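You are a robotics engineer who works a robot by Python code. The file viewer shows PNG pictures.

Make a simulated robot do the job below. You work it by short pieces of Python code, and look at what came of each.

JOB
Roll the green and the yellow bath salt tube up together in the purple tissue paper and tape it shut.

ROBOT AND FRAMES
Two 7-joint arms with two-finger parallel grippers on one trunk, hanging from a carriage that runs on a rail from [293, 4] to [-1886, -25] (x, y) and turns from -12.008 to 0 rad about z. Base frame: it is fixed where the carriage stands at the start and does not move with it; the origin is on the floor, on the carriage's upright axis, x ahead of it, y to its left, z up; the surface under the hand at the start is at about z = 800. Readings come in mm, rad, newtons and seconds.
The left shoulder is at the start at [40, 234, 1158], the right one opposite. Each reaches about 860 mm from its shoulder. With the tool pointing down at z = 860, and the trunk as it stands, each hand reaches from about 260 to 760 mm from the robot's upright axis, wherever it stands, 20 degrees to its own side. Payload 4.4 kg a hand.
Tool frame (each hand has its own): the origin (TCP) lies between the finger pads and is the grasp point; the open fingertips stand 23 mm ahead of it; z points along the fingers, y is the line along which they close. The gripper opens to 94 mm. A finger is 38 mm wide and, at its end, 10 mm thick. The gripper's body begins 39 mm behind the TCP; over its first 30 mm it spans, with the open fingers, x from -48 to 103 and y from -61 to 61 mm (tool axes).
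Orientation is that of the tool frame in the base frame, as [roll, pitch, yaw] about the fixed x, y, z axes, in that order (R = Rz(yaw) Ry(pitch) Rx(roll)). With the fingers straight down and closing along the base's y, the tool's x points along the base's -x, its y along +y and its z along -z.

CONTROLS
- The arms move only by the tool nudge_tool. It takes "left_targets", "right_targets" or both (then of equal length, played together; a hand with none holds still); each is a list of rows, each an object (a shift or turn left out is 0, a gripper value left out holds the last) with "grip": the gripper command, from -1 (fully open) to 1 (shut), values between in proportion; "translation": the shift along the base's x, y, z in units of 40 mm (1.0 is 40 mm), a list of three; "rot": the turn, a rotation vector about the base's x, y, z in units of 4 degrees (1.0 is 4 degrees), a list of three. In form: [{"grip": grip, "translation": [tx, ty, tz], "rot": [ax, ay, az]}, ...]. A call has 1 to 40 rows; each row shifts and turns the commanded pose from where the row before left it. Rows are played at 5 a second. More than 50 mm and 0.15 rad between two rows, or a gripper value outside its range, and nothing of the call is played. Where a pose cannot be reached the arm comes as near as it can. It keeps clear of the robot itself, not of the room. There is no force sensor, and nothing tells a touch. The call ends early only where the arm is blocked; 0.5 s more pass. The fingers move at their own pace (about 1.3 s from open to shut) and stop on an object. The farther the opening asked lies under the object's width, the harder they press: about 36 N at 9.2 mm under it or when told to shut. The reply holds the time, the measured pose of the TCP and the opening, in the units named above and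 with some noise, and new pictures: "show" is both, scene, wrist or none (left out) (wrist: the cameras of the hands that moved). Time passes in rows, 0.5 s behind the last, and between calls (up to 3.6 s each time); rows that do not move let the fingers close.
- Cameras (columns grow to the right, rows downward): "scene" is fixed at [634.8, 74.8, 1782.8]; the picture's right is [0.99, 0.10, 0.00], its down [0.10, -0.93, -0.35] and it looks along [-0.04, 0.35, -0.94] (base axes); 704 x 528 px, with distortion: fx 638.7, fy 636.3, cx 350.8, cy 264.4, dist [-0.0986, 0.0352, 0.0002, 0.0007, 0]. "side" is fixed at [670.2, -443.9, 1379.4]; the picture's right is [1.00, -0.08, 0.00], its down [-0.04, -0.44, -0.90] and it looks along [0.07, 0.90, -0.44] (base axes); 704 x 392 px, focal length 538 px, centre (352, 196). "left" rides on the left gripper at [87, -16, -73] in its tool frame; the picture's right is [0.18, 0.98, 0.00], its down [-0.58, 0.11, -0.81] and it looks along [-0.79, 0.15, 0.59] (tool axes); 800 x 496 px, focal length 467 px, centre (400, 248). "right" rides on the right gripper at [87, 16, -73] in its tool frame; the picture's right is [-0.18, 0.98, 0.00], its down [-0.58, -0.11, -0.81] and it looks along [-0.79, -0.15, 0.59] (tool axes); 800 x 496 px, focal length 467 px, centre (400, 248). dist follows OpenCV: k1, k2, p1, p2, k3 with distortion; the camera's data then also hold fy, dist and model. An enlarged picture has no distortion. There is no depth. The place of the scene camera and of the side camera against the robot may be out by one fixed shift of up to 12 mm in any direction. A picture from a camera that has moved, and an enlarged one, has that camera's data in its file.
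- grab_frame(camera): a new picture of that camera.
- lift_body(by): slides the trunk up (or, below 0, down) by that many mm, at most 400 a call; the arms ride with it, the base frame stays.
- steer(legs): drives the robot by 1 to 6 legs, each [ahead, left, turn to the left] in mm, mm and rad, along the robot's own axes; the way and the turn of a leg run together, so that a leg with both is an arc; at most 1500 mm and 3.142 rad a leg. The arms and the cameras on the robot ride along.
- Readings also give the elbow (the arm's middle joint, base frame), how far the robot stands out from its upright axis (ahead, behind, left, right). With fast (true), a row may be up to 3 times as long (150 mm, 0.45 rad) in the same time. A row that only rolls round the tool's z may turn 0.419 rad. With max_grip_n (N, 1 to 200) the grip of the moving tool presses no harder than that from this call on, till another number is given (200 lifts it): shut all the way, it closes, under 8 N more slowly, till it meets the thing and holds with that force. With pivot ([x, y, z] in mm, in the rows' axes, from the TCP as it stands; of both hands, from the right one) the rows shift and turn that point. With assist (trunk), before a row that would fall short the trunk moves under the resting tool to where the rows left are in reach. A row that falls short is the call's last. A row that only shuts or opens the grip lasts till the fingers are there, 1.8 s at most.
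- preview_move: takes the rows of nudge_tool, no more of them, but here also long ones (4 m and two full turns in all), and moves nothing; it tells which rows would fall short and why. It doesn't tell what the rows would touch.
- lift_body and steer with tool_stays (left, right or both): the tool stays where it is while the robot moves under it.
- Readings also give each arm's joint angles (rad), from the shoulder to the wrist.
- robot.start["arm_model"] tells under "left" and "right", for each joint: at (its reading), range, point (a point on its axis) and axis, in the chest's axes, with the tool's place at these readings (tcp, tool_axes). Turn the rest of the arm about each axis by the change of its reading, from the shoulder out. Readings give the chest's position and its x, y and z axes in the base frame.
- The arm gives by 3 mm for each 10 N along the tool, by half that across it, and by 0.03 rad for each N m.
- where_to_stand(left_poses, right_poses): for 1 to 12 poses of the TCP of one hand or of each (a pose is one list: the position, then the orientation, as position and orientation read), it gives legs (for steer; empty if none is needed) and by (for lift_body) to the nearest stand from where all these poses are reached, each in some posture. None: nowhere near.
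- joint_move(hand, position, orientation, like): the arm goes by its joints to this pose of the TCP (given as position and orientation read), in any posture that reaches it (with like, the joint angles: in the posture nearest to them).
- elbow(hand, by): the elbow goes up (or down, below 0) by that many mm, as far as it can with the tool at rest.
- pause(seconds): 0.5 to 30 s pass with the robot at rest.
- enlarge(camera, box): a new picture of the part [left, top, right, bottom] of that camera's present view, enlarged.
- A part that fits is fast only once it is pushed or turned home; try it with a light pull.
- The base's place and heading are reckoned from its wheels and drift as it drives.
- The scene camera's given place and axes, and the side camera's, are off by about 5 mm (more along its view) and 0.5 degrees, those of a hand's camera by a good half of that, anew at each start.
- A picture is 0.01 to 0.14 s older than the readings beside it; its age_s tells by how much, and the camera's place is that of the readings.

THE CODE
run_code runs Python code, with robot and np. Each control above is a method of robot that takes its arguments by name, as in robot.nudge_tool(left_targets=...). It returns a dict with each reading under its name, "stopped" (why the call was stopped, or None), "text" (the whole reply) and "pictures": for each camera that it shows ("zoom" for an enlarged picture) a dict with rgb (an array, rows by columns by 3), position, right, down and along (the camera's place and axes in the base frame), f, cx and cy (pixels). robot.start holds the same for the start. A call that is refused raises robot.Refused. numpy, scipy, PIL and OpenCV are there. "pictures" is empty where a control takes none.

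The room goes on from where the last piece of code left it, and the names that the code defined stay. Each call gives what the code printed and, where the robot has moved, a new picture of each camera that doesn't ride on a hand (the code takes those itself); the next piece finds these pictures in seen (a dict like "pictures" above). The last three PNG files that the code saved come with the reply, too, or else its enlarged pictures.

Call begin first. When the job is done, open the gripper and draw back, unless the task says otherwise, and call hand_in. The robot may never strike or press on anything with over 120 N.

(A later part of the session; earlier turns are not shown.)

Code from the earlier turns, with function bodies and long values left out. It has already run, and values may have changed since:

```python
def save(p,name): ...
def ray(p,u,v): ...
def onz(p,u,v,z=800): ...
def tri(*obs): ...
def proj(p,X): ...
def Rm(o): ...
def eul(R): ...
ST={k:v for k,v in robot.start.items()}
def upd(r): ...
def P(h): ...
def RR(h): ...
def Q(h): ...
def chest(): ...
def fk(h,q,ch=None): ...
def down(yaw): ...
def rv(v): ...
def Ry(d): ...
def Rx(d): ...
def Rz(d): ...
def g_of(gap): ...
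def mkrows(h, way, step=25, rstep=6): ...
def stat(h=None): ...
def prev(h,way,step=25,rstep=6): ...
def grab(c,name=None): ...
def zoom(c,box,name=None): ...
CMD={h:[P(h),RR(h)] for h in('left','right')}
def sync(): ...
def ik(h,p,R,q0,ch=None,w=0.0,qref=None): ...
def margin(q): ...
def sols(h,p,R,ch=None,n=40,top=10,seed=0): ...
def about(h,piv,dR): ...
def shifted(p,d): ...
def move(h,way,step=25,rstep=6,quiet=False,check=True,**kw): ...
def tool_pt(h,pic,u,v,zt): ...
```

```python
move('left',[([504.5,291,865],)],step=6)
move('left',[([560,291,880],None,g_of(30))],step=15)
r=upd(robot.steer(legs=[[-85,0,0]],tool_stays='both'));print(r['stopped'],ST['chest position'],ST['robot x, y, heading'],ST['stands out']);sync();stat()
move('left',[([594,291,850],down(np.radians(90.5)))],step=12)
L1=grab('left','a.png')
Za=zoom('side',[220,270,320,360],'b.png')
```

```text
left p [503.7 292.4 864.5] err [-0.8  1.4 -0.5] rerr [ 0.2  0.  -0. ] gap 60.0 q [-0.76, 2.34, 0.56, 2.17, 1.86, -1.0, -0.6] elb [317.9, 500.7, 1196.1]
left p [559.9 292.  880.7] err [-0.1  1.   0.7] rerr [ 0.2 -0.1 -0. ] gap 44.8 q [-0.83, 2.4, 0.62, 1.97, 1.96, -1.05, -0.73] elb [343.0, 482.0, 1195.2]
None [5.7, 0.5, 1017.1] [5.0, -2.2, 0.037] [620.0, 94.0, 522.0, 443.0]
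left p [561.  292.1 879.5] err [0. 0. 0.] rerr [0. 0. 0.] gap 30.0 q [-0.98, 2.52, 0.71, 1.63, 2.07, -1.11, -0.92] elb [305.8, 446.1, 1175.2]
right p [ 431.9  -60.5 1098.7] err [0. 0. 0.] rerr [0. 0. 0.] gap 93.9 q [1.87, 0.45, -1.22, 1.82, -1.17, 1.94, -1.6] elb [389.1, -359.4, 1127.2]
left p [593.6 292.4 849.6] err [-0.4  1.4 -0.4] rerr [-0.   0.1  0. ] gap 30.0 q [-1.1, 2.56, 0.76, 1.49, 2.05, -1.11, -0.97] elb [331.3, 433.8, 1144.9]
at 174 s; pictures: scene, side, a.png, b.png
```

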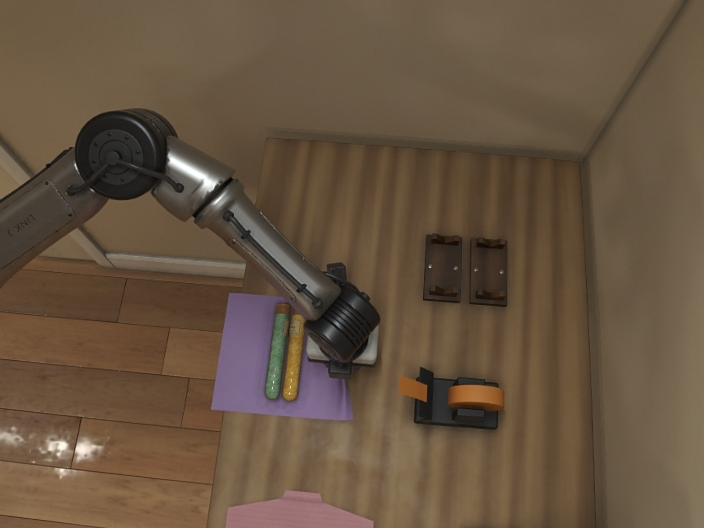

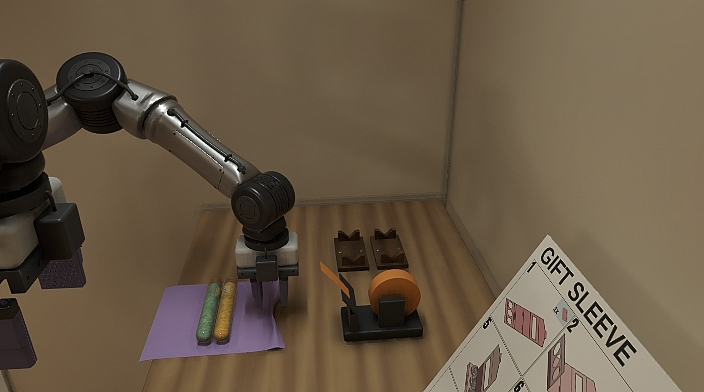

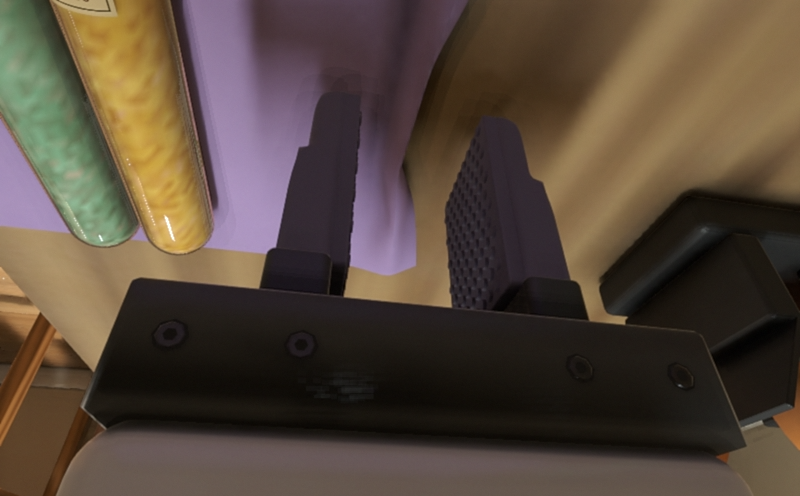

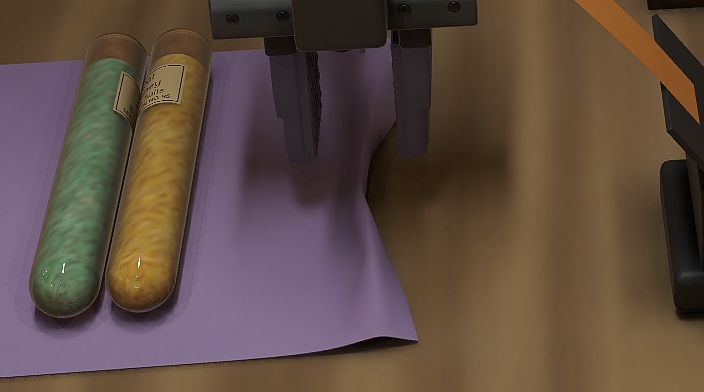

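```python
move('left',[([540,250,1000],)],step=20)
def chq(cx,hd,z): return np.array([cx,0,z],float),rv([0,0,hd])
c0,C0=chest();hd0=np.arctan2(C0[1,0],C0[0,0]);print(hd0)
ch2=chq(c0[0],hd0-0.5,c0[2])
pl=c0+rv([0,0,-0.5])@(P('left')-c0);Rl=rv([0,0,-0.5])@RR('left');print(pl)
q0=Q('left')
for seed in ([1.5,0.7,-1.8,1.8,1.3,-1.3,-0.6],[1.8,0.6,-2.2,1.8,1.5,-1.1,-0.6]):
    q1,e=ik('left',pl,Rl,np.array(seed),ch2);print(np.round(q1,2).tolist(),e)
    for s in np.linspace(0,1,9):
        p,R,pts,_=fk('left',q0+s*(q1-q0),ch2);print(' ',round(s,2),p,pts[3],pts[5])
```

```text
left p [ 540.   248.2 1000.8] err [ 0.  -1.8  0.8] rerr [-0.  0.  0.] gap 30.0 q [-0.83, 2.52, 0.88, 1.65, 2.14, -1.35, -0.84] elb [279.1, 442.8, 1215.6]
0.034806829384111816
[ 593.8  -38.4 1000.8]
[1.78, 0.74, -1.46, 1.64, 1.75, -1.81, -0.66] 0.001391694583547107
  0.0 [ 593.1  -37.5 1001. ] [ 458.4  255.6 1216.7] [ 592.8  -37.6 1163. ]
  0.12 [ 640.9  122.4 1061.7] [ 401.1  363.  1233.9] [ 621.9  122.1 1222.6]
  0.25 [ 640.1  259.4 1066. ] [ 348.4  451.5 1198.4] [ 619.1  270.2 1226.3]
  0.38 [ 626.3  333.9 1016.9] [ 322.   505.7 1125.6] [ 613.4  366.1 1175.1]
  0.5 [623.2 329.  950.2] [ 332.7  517.  1043.2] [ 625.4  383.9 1102.5]
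  0.62 [630.8 256.9 906.4] [376.8 486.5 981.8] [ 651.5  323.9 1052.5]
  0.75 [633.9 149.8 905.9] [437.1 424.1 964.7] [ 668.4  210.2 1052.2]
  0.88 [620.7  43.2 943. ] [ 489.1  345.4 1000.5] [ 651.4   78.9 1098. ]
  1.0 [ 593.8  -38.4 1000.8] [ 509.2  266.6 1081. ] [ 593.9  -38.4 1162.8]
[2.01, 0.73, -1.8, 1.64, 1.9, -1.62, -0.71] 0.0012048969638608952
  0.0 [ 593.1  -37.5 1001. ] [ 458.4  255.6 1216.7] [ 592.8  -37.6 1163. ]
  0.12 [ 642.4  129.7 1062.5] [ 395.9  366.8 1236.9] [ 623.   132.  1223.3]
  0.25 [ 640.   269.9 1061.4] [ 339.8  457.8 1198.6] [ 618.1  287.7 1221. ]
  0.38 [ 626.3  337.1 1003.8] [ 314.9  510.9 1121.3] [ 612.6  381.3 1159. ]
  0.5 [625.4 315.8 933.9] [ 331.9  517.7 1038.5] [ 628.1  385.7 1080. ]
  0.62 [632.3 227.3 895.9] [383.3 481.7 985. ] [ 656.2  308.5 1034. ]
  0.75 [629.7 114.4 903.7] [446.  416.4 984.5] [ 669.2  185.  1044.1]
  0.88 [612.5  17.9 943.8] [ 490.8  340.6 1040.7] [ 646.6   58.7 1096.9]
  1.0 [ 593.8  -38.4 1000.8] [ 493.2  271.7 1138.2] [ 593.9  -38.4 1162.8]
at 176 s; pictures: scene, side
```

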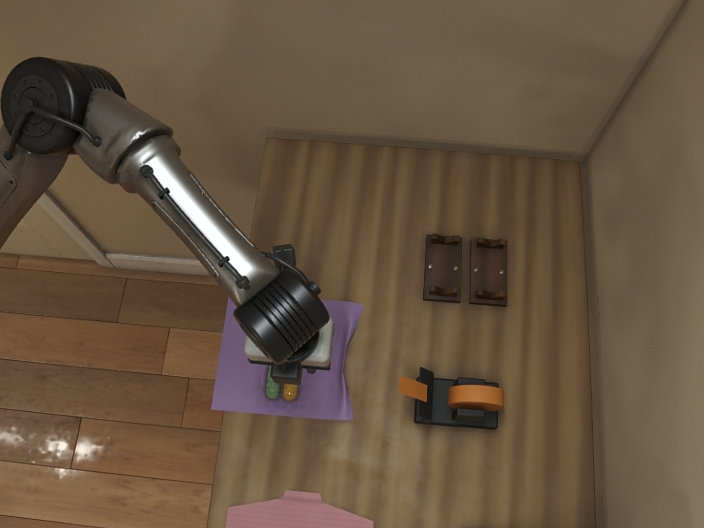

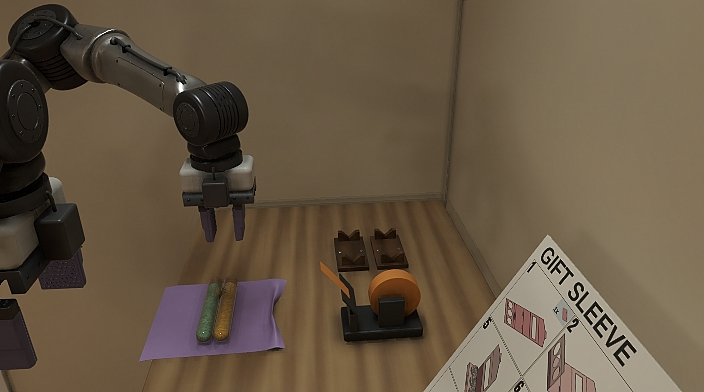

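```python
move('left',[([540,270,1010],)],step=20)
r=upd(robot.steer(legs=[[0,0,-0.25]],tool_stays='both'));print(r['stopped'],ST['robot x, y, heading'],ST['stands out'])
r=upd(robot.lift_body(by=140,tool_stays='both'));print(r['stopped'],ST['chest position'])
r=upd(robot.steer(legs=[[0,0,-0.22]],tool_stays='both'));print(r['stopped'],ST['robot x, y, heading'],ST['stands out']);sync();stat()
q0=Q('left')
q1,e=ik('left',[540,220,1010],RR('left'),np.array([1.5,1.35,-1.6,1.9,1.6,-1.5,-0.6]));print(np.round(q1,2).tolist(),e)
for s in np.linspace(0,1,9):
    p,R,pts,_=fk('left',q0+s*(q1-q0));print(' ',round(s,2),p,pts[3],pts[5])
```

```text
left p [ 537.9  270.1 1009.5] err [-2.1  0.1 -0.5] rerr [-0.  0. -0.] gap 30.0 q [-0.82, 2.49, 0.87, 1.64, 2.14, -1.38, -0.88] elb [270.6, 453.3, 1216.7]
None [2.7, -2.2, -0.218] [516.0, 94.0, 623.0, 337.0]
None [5.8, -0.2, 1156.2]
None [5.4, 2.2, -0.434] [485.0, 94.0, 677.0, 293.0]
left p [ 538.1  270.9 1009.8] err [0. 0. 0.] rerr [0. 0. 0.] gap 30.0 q [-0.4, 1.58, 0.45, 2.1, 1.6, -1.6, -0.6] elb [326.7, 520.1, 1158.1]
right p [ 431.2  -60.2 1097.9] err [0. 0. 0.] rerr [0. 0. 0.] gap 93.9 q [1.67, -0.02, -1.38, 1.63, -1.46, 1.75, -1.89] elb [295.4, -348.4, 1197.5]
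[1.58, 1.45, -1.54, 2.12, 1.6, -1.61, -0.46] 4.295686136003376e-06
  0.0 [ 538.7  270.7 1009.2] [ 327.8  521.6 1159.4] [ 538.2  271.6 1171.1]
  0.12 [ 536.9  269.8 1005.8] [ 326.6  522.3 1153.6] [ 537.5  272.8 1167.7]
  0.25 [ 535.6  265.6 1002.3] [ 327.9  521.4 1147.7] [ 537.3  270.9 1164.2]
  0.38 [535.  258.7 999.5] [ 331.6  519.1 1142.7] [ 537.7  265.9 1161.3]
  0.5 [535. 250. 998.] [ 337.4  515.4 1139.5] [ 538.3  258.3 1159.7]
  0.62 [535.6 240.5 998.1] [ 344.6  510.9 1139.1] [ 539.1  248.9 1159.9]
  0.75 [ 536.7  231.5 1000.2] [ 352.4  505.9 1142. ] [ 539.7  238.7 1162. ]
  0.88 [ 538.2  224.3 1004.2] [ 359.6  501.  1148.4] [ 540.   228.9 1166.1]
  1.0 [ 540.  220. 1010.] [ 365.4  496.9 1158.2] [ 539.8  220.7 1172. ]
at 185 s; pictures: scene, side
```

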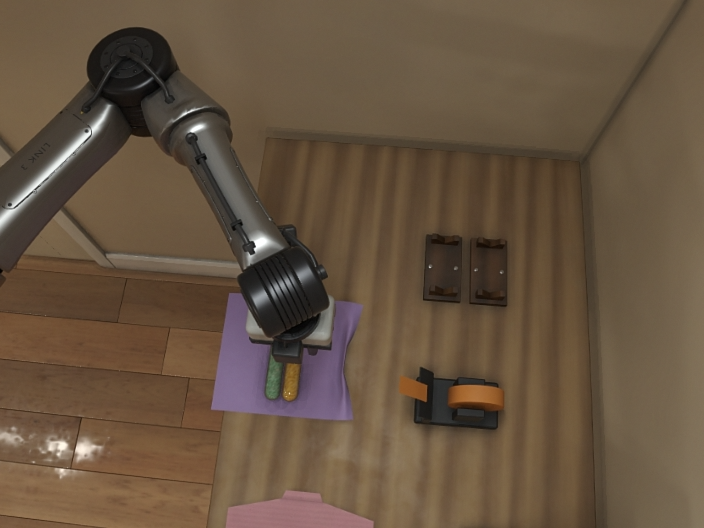

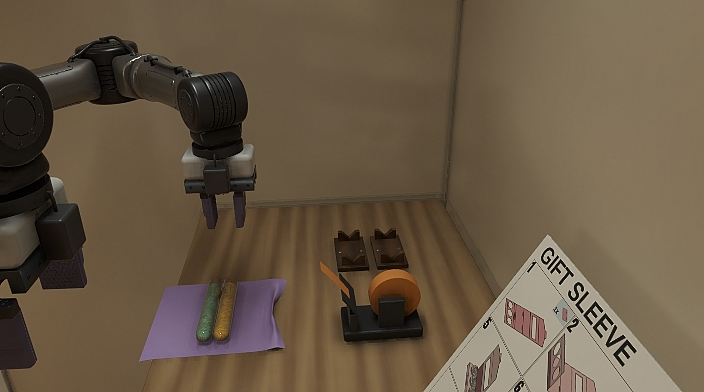

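```python
r=upd(robot.joint_move(hand='left',position=[540,220,1010],orientation=eul(down(np.radians(90.5))),like=q1.tolist()));print(r['stopped']);sync();stat('left')
r=upd(robot.steer(legs=[[0,0,0.5]],tool_stays='both'));print(r['stopped'],ST['robot x, y, heading'],ST['chest position'],ST['stands out']);sync();stat()
```

```text
None
left p [ 539.5  219.8 1011.9] err [0. 0. 0.] rerr [0. 0. 0.] gap 30.0 q [-1.18, 1.7, 1.23, 2.12, 1.64, -1.59, -0.46] elb [369.3, 499.2, 1165.9]
None [5.8, 0.2, 0.069] [5.6, 0.7, 1143.4] [602.0, 94.0, 506.0, 472.0]
left p [ 539.2  221.  1010.4] err [0. 0. 0.] rerr [0. 0. 0.] gap 30.0 q [-1.16, 2.54, 1.06, 1.7, 1.88, -1.27, -0.67] elb [321.3, 446.6, 1260.5]
right p [ 431.2  -57.9 1098.7] err [0. 0. 0.] rerr [0. 0. 0.] gap 93.9 q [1.67, 0.54, -1.34, 2.03, -1.36, 1.79, -1.54] elb [407.5, -374.9, 1184.4]
at 194 s; pictures: scene, side
```

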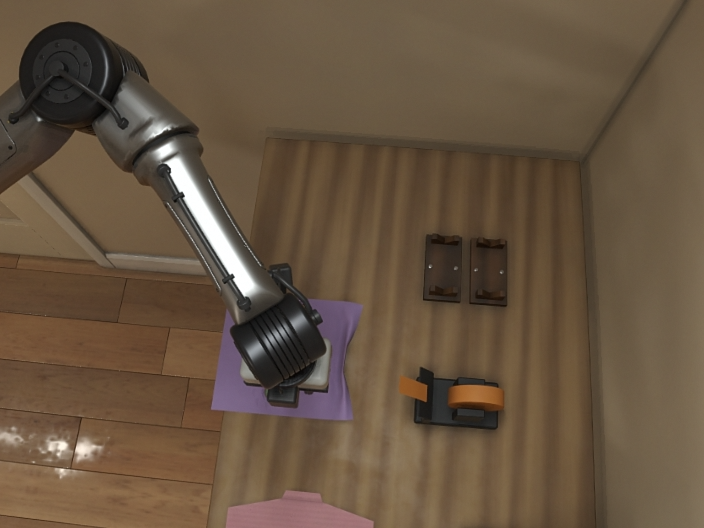

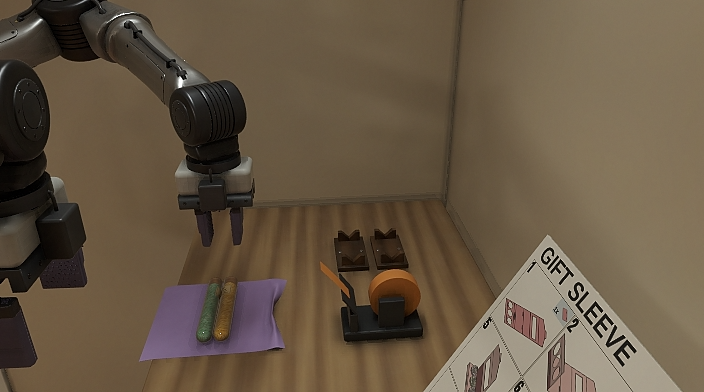

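```python
move('left',[([540,275,1010],)],step=20)
r=upd(robot.steer(legs=[[0,0,-0.52]],tool_stays='both'));print(r['stopped'],ST['robot x, y, heading'],ST['chest position'],ST['stands out']);sync();stat('left')
r=upd(robot.elbow(hand='left',by=-120));print(r['stopped']);sync();stat('left')
```

```text
left p [ 541.6  275.9 1008.2] err [ 1.6  0.9 -1.8] rerr [-0.1 -0.   0. ] gap 30.0 q [-1.11, 2.46, 0.94, 1.69, 1.91, -1.23, -0.79] elb [300.1, 471.1, 1270.7]
None [4.7, 2.6, -0.454] [5.6, 0.3, 1150.5] [483.0, 94.0, 679.0, 294.0]
left p [ 542.8  273.8 1009.9] err [0. 0. 0.] rerr [0. 0. 0.] gap 30.0 q [-0.64, 1.53, 0.73, 2.09, 1.59, -1.66, -0.61] elb [329.9, 522.1, 1141.3]
None
left p [ 543.   271.  1008.8] err [0. 0. 0.] rerr [0. 0. 0.] gap 30.0 q [0.11, 1.24, 0.21, 2.09, 1.43, -2.01, -0.63] elb [341.8, 491.8, 1038.4]
at 202 s; pictures: scene, side
```

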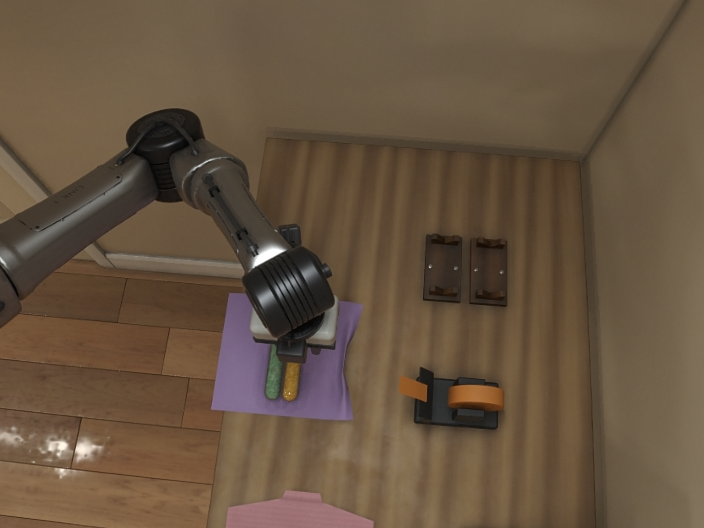

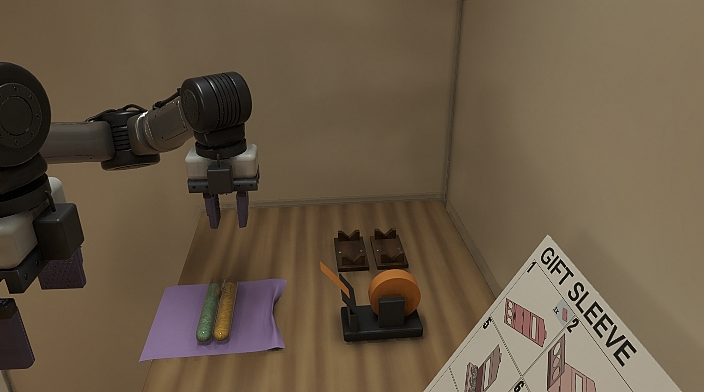

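```python
move('left',[([550,270,940],)],step=20)
r=upd(robot.steer(legs=[[0,0,0.25]],tool_stays='both'));print(r['stopped'],ST['robot x, y, heading'],ST['chest position'],ST['stands out']);sync();stat('left')
r=upd(robot.steer(legs=[[0,0,0.3]],tool_stays='both'));print(r['stopped'],ST['robot x, y, heading'],ST['chest position'],ST['stands out']);sync();stat()
```

```text
left p [550.6 272.3 941.2] err [0.6 2.3 1.2] rerr [0.1 0.1 0.1] gap 30.0 q [-0.08, 1.32, 0.11, 2.06, 1.36, -1.71, -0.66] elb [328.3, 508.3, 1062.0]
None [1.6, 1.5, -0.205] [5.8, 0.5, 1157.5] [531.0, 94.0, 608.0, 351.0]
left p [549.8 272.6 941.6] err [0. 0. 0.] rerr [0. 0. 0.] gap 30.0 q [0.66, 0.92, -0.47, 1.89, 1.15, -1.98, -0.76] elb [315.5, 471.8, 984.4]
None [3.9, -1.1, 0.092] [5.9, 0.5, 1157.5] [623.0, 94.0, 488.0, 485.0]
left p [549.5 272.5 941.3] err [0. 0. 0.] rerr [0. 0. 0.] gap 30.0 q [0.95, 0.52, -0.74, 1.62, 1.0, -2.01, -0.92] elb [293.4, 432.4, 976.7]
right p [ 428.6  -59.9 1097.5] err [0. 0. 0.] rerr [0. 0. 0.] gap 93.9 q [1.64, 0.58, -1.33, 2.07, -1.39, 1.79, -1.51] elb [411.1, -375.6, 1185.1]
at 209 s; pictures: scene, side
```

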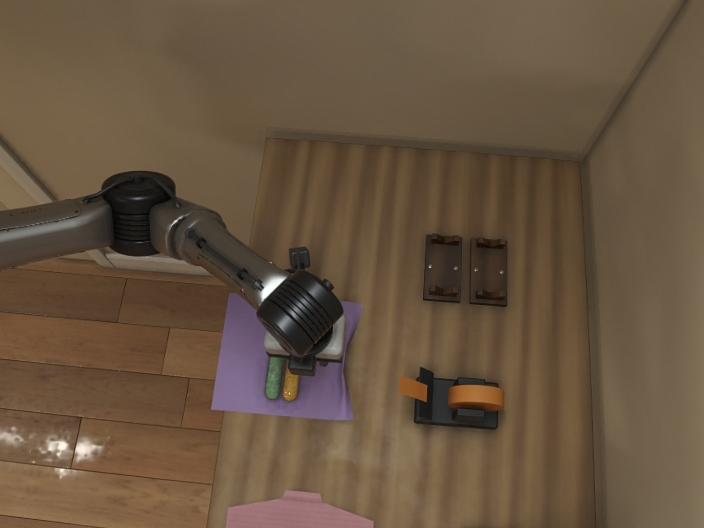

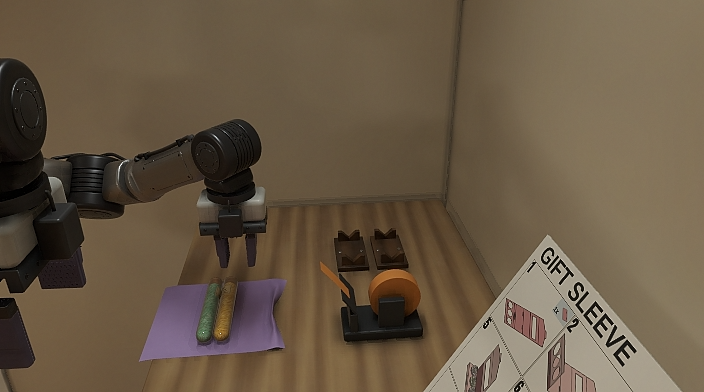

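```python
r=upd(robot.elbow(hand='left',by=90));sync();stat('left')
RD=down(np.radians(90.5))
move('left',[([592,291,860],RD,g_of(30))],step=15)
move('left',[([592,291,835],)],step=8)
L1=grab('left','a.png')
def tcp_from_tip(tip,R): return np.array(tip,float)-23*R[:,2]
def pathA(L,ths,tilts,c=(516.5,814.5),r=13.5,y=291):
    w=[]
    for th,ti in zip(ths,tilts):
        t=np.radians(th);f=L-r*t
        tip=[c[0]+r*np.sin(t)+f*np.cos(t),y,c[1]-r*np.cos(t)+f*np.sin(t)]
        R=Ry(-ti)@RD;w.append((tcp_from_tip(tip,R),R))
    return w
wA=pathA(74,[15,30,45,60,75,90,105,120,135,150,165,174],[0,0,4,8,14,20,26,32,38,44,50,54])
for p,R in wA: print(p,p+23*R[:,2])
prev('left',wA,step=40,rstep=8)
```

```text
left p [549.7 272.8 941.4] err [0. 0. 0.] rerr [0. 0. 0.] gap 30.0 q [1.25, 0.69, -1.25, 1.62, 1.33, -1.7, -0.78] elb [298.6, 475.5, 1073.2]
left p [592.8 292.  858.9] err [ 0.8  1.  -1.1] rerr [-0.3 -0.3  0.1] gap 30.0 q [1.18, 0.61, -1.31, 1.35, 1.26, -1.53, -0.95] elb [308.6, 453.5, 1040.1]
left p [591.2 290.5 833.7] err [-0.8 -0.5 -1.3] rerr [-0.3 -0.3  0.1] gap 30.0 q [1.15, 0.6, -1.31, 1.32, 1.24, -1.49, -0.96] elb [309.3, 450.0, 1032.9]
[588.1 291.  842.7] [588.1 291.  819.7]
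[581.2 291.  859.3] [581.2 291.  836.3]
[569.3 291.  872.7] [570.9 291.  849.8]
[554.9 291.  882.4] [558.1 291.  859.6]
[538.6 291.  887.7] [544.1 291.  865.4]
[522.1 291.  888.9] [530.  291.  867.3]
[506.7 291.  886.2] [516.8 291.  865.6]
[493.1 291.  880.4] [505.3 291.  860.8]
[482.1 291.  872. ] [496.2 291.  853.9]
[473.8 291.  862.1] [489.8 291.  845.5]
[468.4 291.  851.4] [486.1 291.  836.6]
[466.5 291.  844.9] [485.1 291.  831.4]
every row is in reach
at 213 s; pictures: scene, side, a.png
```

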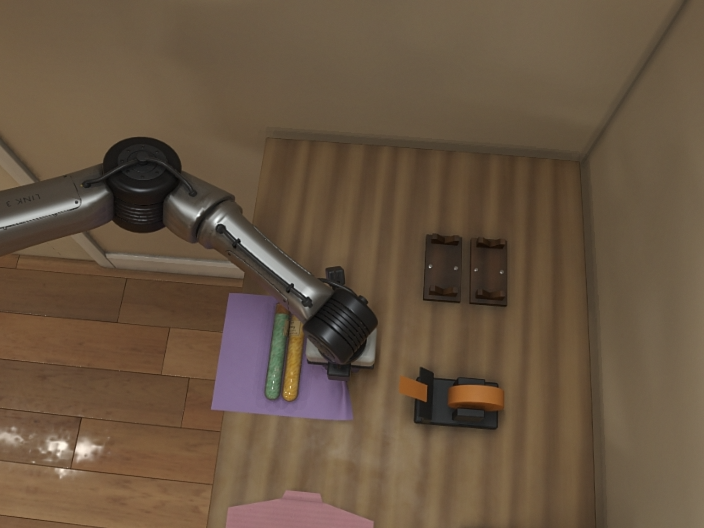

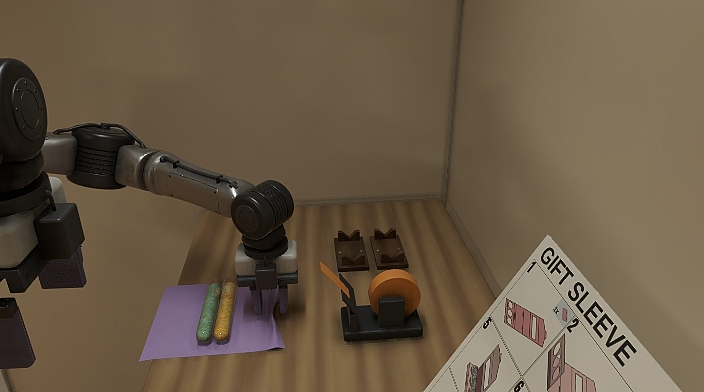

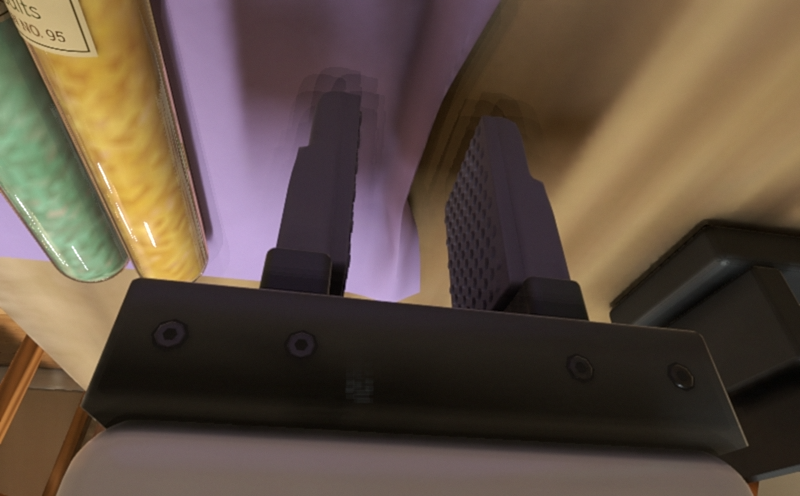

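```python
move('left',[([592,291,826.5],)],step=3)
move('left',[(None,None,1)],max_grip_n=20);upd(robot.pause(seconds=1.2));stat('left')
L1=grab('left','a.png')
move('left',wA[:2],step=6,rstep=3)
L2=grab('left','b.png')
zoom('side',[160,250,320,370],'c.png');
```

```text
left p [591.7 290.  827. ] err [-0.3 -1.   0.5] rerr [-0.3 -0.3  0.1] gap 30.0 q [1.14, 0.59, -1.32, 1.31, 1.23, -1.48, -0.96] elb [309.6, 449.9, 1025.7]
left p [591.5 290.  826.9] err [-0.5 -1.   0.4] rerr [-0.3 -0.3  0.1] gap 2.3 q [1.14, 0.59, -1.32, 1.31, 1.23, -1.48, -0.96] elb [307.0, 447.0, 1025.7]
left p [591.4 290.  826.9] err [-0.6 -1.   0.4] rerr [-0.3 -0.3  0.1] gap 2.1 q [1.14, 0.59, -1.32, 1.31, 1.23, -1.48, -0.96] elb [306.0, 451.9, 1027.9]
left p [581.9 290.4 858.9] err [ 0.7 -0.6 -0.4] rerr [-0.2 -0.4  0.1] gap 2.1 q [1.17, 0.64, -1.3, 1.41, 1.25, -1.54, -0.92] elb [300.8, 460.0, 1037.9]
at 218 s; pictures: scene, side, a.png, b.png, c.png
```

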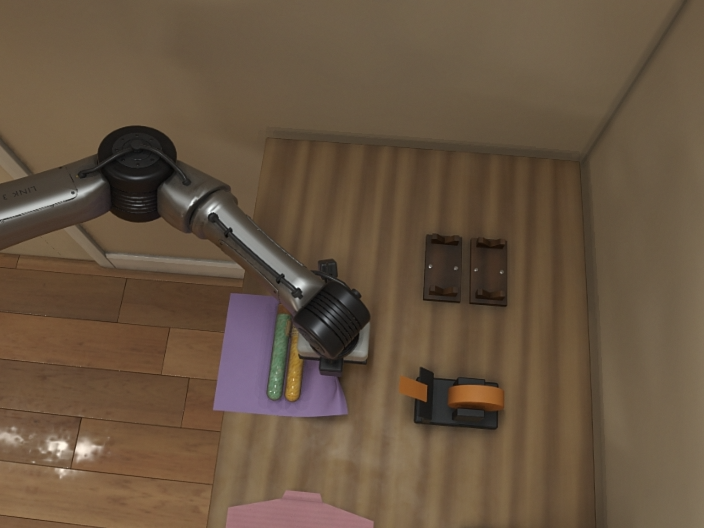

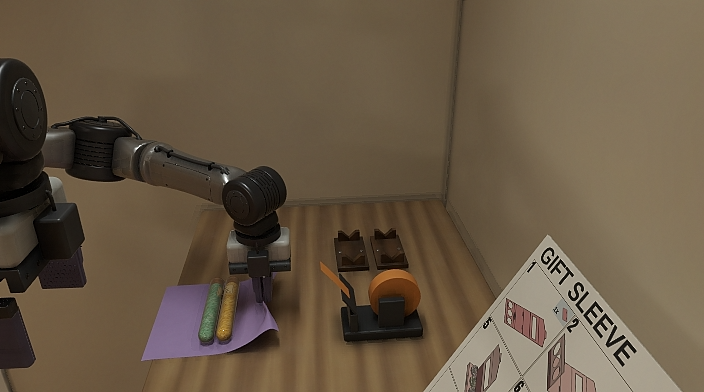

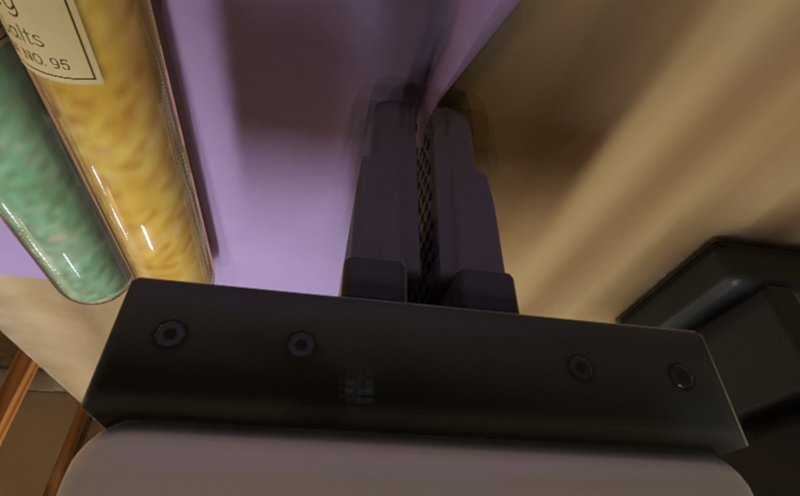

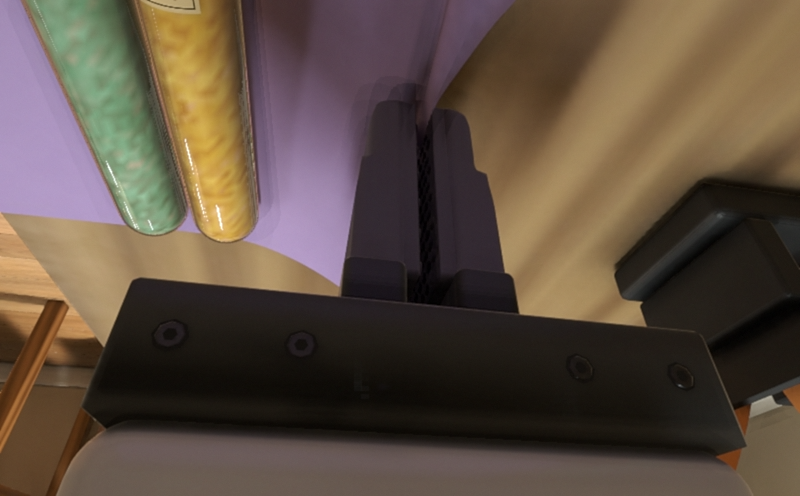

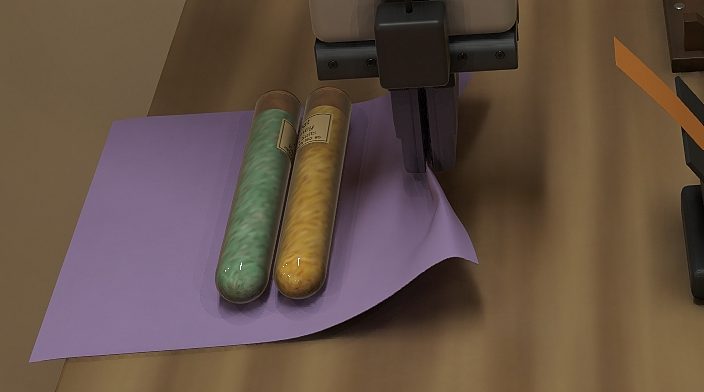

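```python
wA=pathA(69,[45,60,75,90,105,120,135,150,165,174],[4,8,14,20,26,32,38,44,50,54],c=(520,814.5))
move('left',wA[:4],step=6,rstep=3)
L1=grab('left','a.png')
zoom('side',[160,250,320,370],'b.png')
move('left',wA[4:7],step=6,rstep=3)
zoom('side',[160,250,320,370],'c.png');
```

```text
left p [524.5 290.1 883.1] err [-1.1 -0.9 -0.8] rerr [-0.1  0.1  0.1] gap 2.1 q [1.09, 0.86, -1.29, 1.88, 0.98, -1.36, -0.65] elb [237.6, 523.0, 1042.7]
left p [488.5 292.3 867.5] err [-0.6  1.3 -1. ] rerr [-0.3 -0.3 -0.1] gap 2.1 q [0.93, 0.98, -1.3, 2.11, 0.55, -1.18, -0.43] elb [188.6, 552.6, 1026.3]
at 224 s; pictures: scene, side, a.png, b.png, c.png
```

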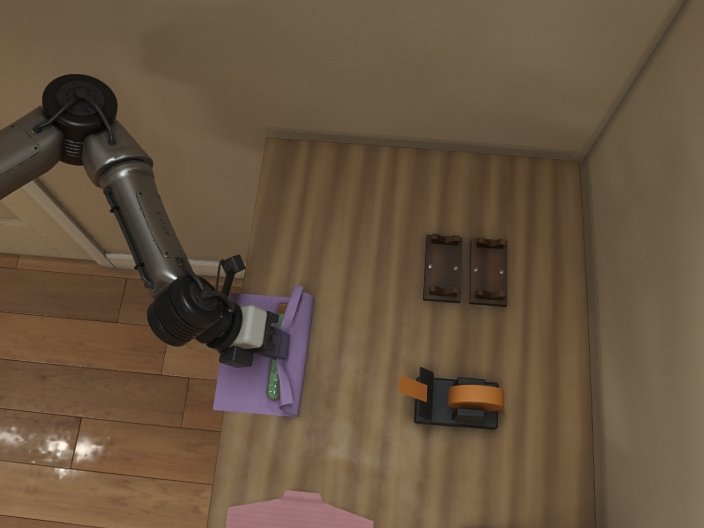

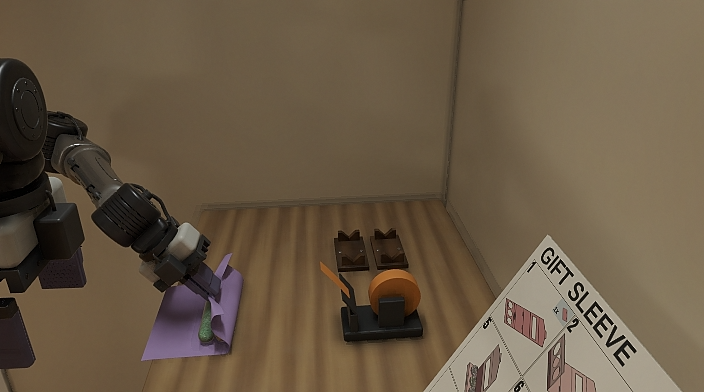

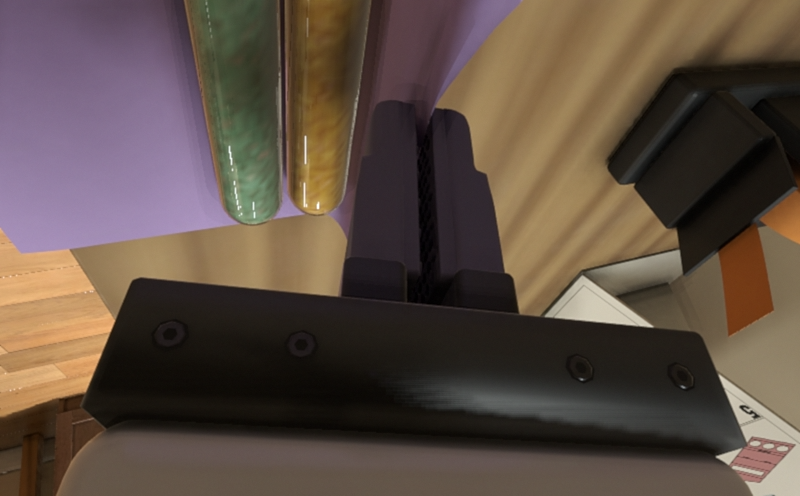

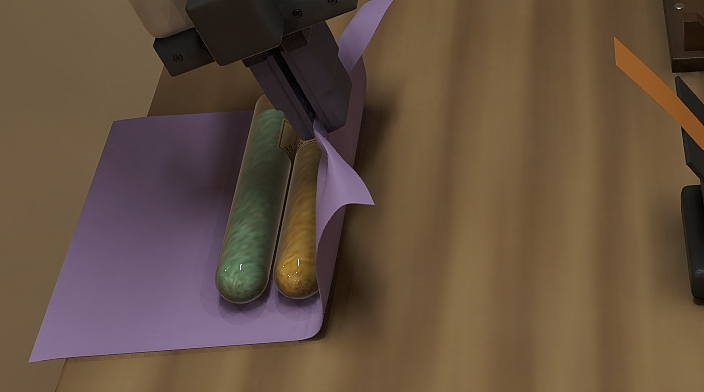

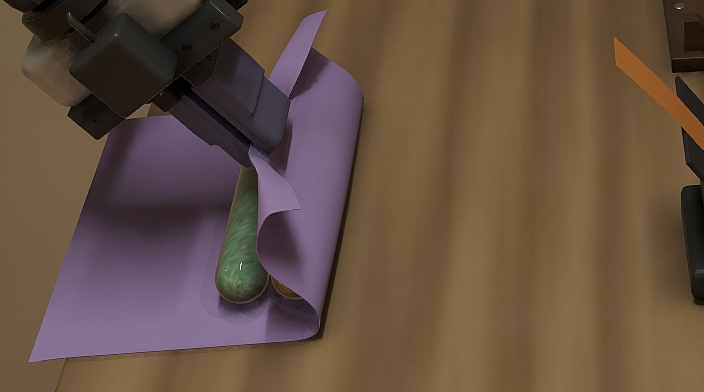

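```python
r=upd(robot.elbow(hand='left',by=-45));stat('left');print(ST['stands out'])
move('left',wA[7:9],step=5,rstep=3);print(ST['stands out'])
L1=grab('left','a.png')
zoom('side',[160,270,270,360],'b.png')
zoom('scene',[210,270,340,430],'c.png');
```

```text
left p [488.1 292.6 867.4] err [-1.   1.6 -1.1] rerr [-0.3 -0.3 -0.1] gap 2.1 q [0.7, 0.92, -1.0, 2.11, 0.53, -1.27, -0.58] elb [169.2, 534.8, 978.1]
[532.0, 94.0, 596.0, 484.0]
left p [476.  291.1 848.7] err [-0.8  0.1 -1.4] rerr [-0.4 -0.1 -0.1] gap 2.1 q [0.56, 0.95, -1.0, 2.15, 0.2, -1.11, -0.46] elb [137.9, 538.9, 961.7]
[522.0, 94.0, 602.0, 485.0]
at 227 s; pictures: scene, side, a.png, b.png, c.png
```

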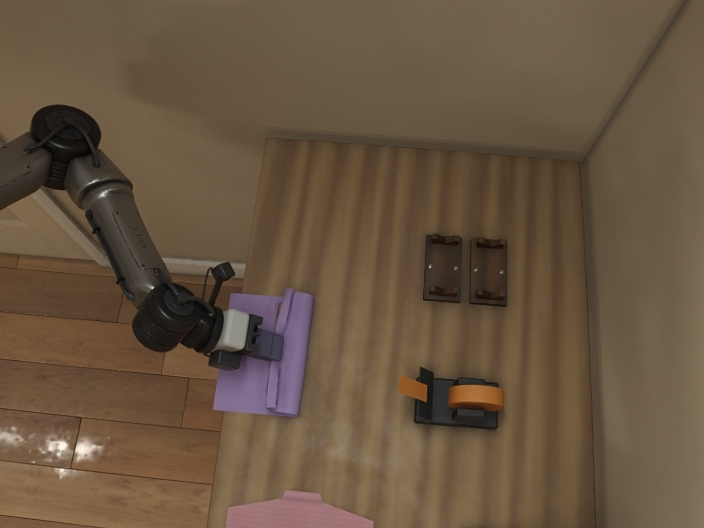

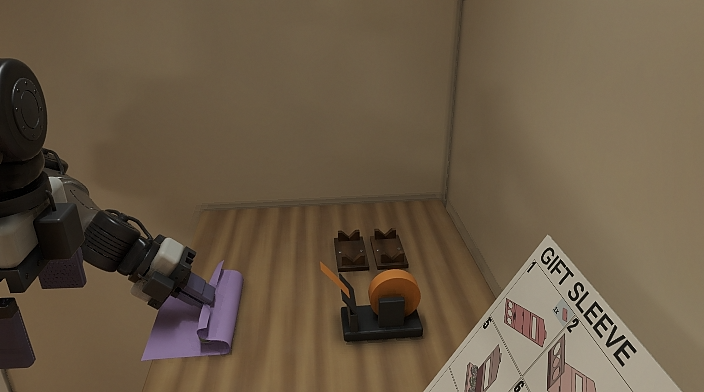

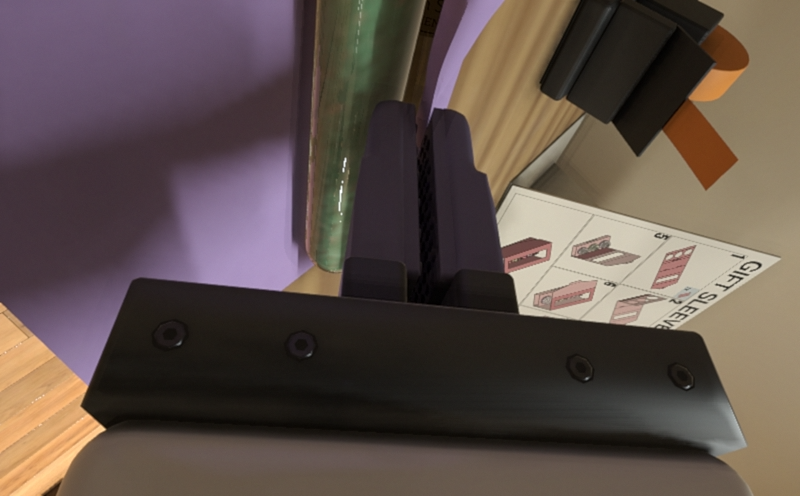

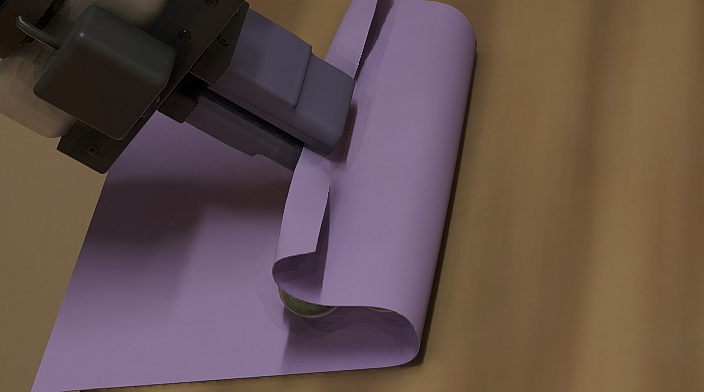

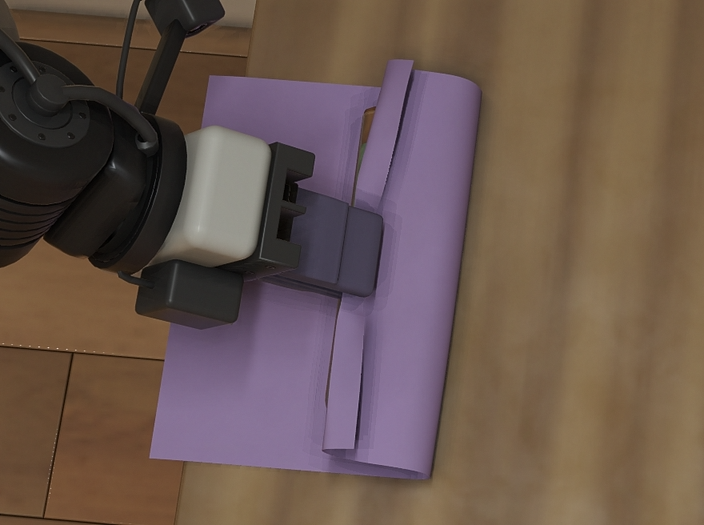

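```python
p,R=CMD['left'];up=np.array([0.64,0,0.77])
move('left',[(p+np.array([-2,0,2]),)],step=2)
p=CMD['left'][0]
move('left',[(p+4*up,None,g_of(12))],step=2);robot.pause(seconds=1)
zoom('side',[160,270,270,360],'a.png')
p=CMD['left'][0]
move('left',[(p+np.array([-26,0,8]),)],step=3);robot.pause(seconds=1)
L1=grab('left','b.png')
zoom('side',[160,270,270,360],'c.png');
```

```text
left p [474.5 290.7 851.7] err [-0.3 -0.3 -0.4] rerr [-0.3 -0.2 -0.1] gap 2.1 q [0.56, 0.95, -0.99, 2.16, 0.21, -1.12, -0.45] elb [135.6, 541.2, 963.5]
left p [477.3 290.5 853.9] err [-0.  -0.5 -1.3] rerr [-0.3 -0.2 -0.1] gap 12.2 q [0.56, 0.95, -0.99, 2.16, 0.22, -1.12, -0.46] elb [140.7, 537.9, 964.6]
left p [450.7 289.9 861.9] err [-0.6 -1.1 -1.3] rerr [-0.2 -0.2 -0.2] gap 12.2 q [0.53, 1.0, -0.98, 2.25, 0.2, -1.15, -0.43] elb [124.9, 544.6, 972.7]
at 233 s; pictures: scene, side, a.png, b.png, c.png
```

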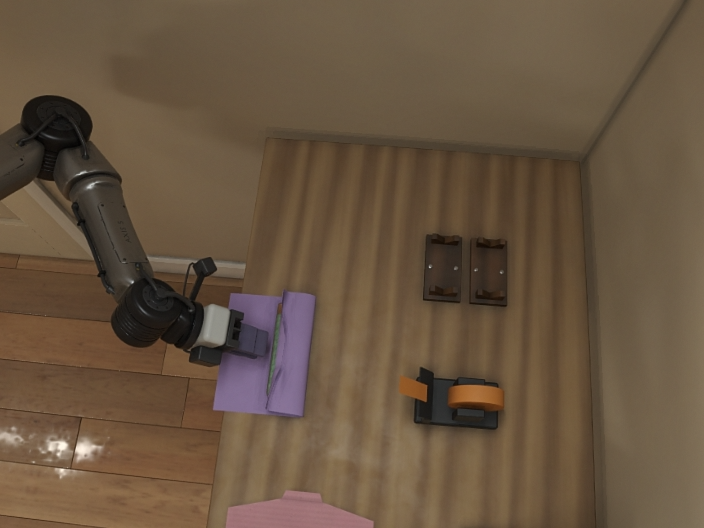

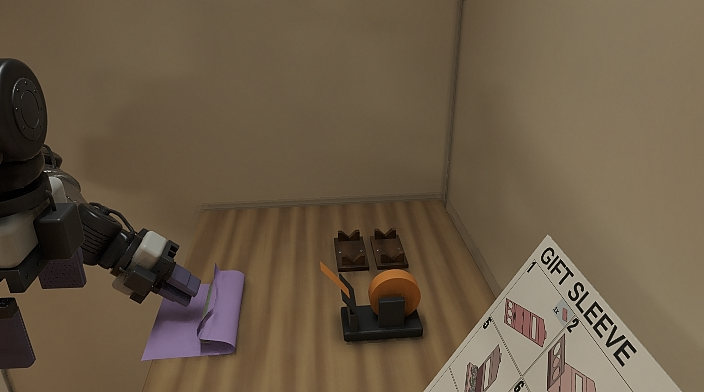

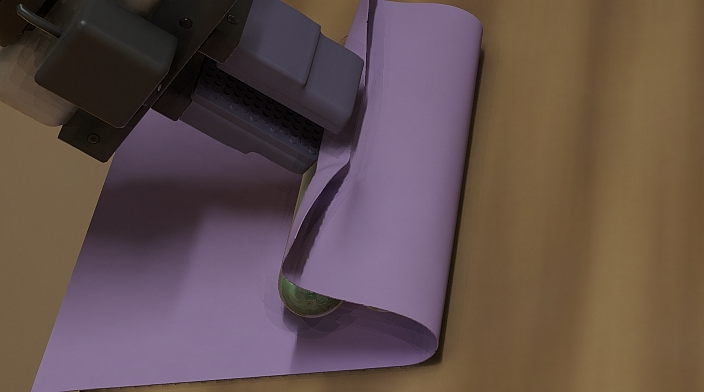

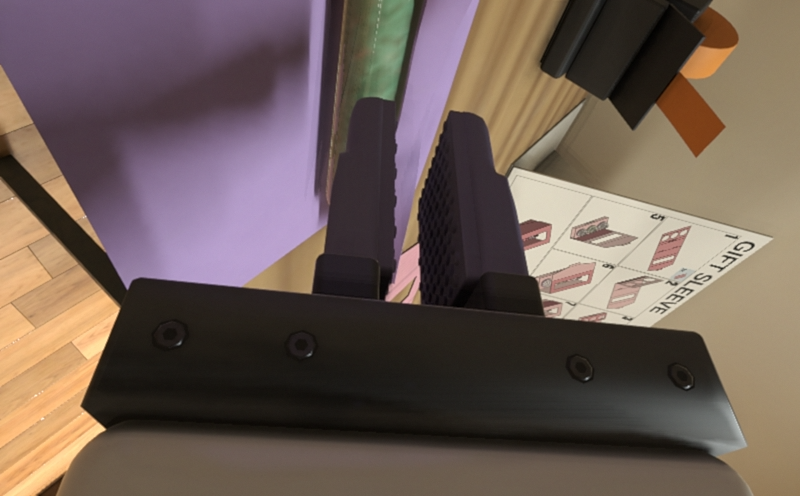

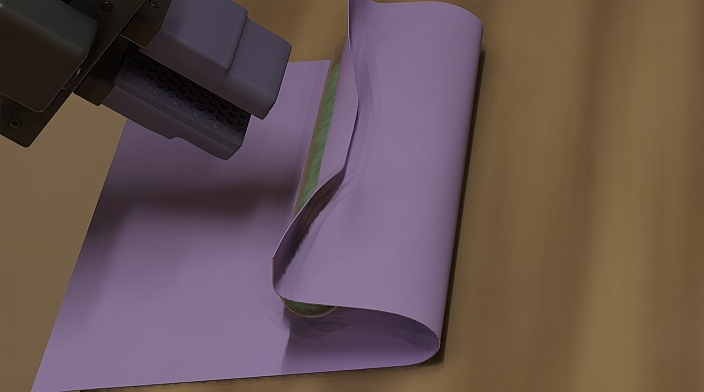

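```python
move('left',[([470,291,900],Ry(-30)@RD),([520,300,900],RD,1)],step=15,rstep=6)
RO=Rx(20)@down(-np.pi/2)
print(np.round(RO,2).tolist())
prev('right',[([480,30,950],down(-np.pi/2-0.3)),([505,120,845],RO)])
o=sols('right',[505,120,845],RO,n=16,top=6)
```

```text
left p [520.1 300.1 898.9] err [ 0.1  0.1 -1.1] rerr [-0.1  0.   0. ] gap 0.1 q [0.99, 0.73, -0.99, 1.7, 1.17, -1.78, -0.85] elb [262.1, 489.0, 1007.3]
[[0.0, -1.0, -0.0], [-0.94, -0.0, 0.34], [-0.34, 0.0, -0.94]]
right hand would fall short: row 16, 17, 18, 19 (row 16: joint 7 at its end (1 is at the shoulder); short by 11.0 mm and 0.035 rad; another posture of the arm reaches the last pose; with assist the robot looks for a place from which the rows are in reach)
0.48 [0.87, 0.13, -1.06, 1.53, 0.96, -1.52, -0.36] [ 365.6 -223.   927.8]
0.36 [0.76, 0.05, -0.88, 1.53, 0.81, -1.65, -0.46] [ 339.1 -199.3  898.4]
0.3 [0.78, 0.07, -0.92, 1.53, -2.3, 1.62, 2.7] [ 344.5 -204.5  903.6]
0.26 [0.67, -0.03, -0.73, 1.53, -2.48, 1.74, 2.57] [ 313.2 -171.8  877.7]
0.01 [1.89, -0.14, -2.56, 1.53, -0.63, 0.33, 2.55] [ 417.9 -127.9 1246.9]
at 235 s; pictures: scene, side
```

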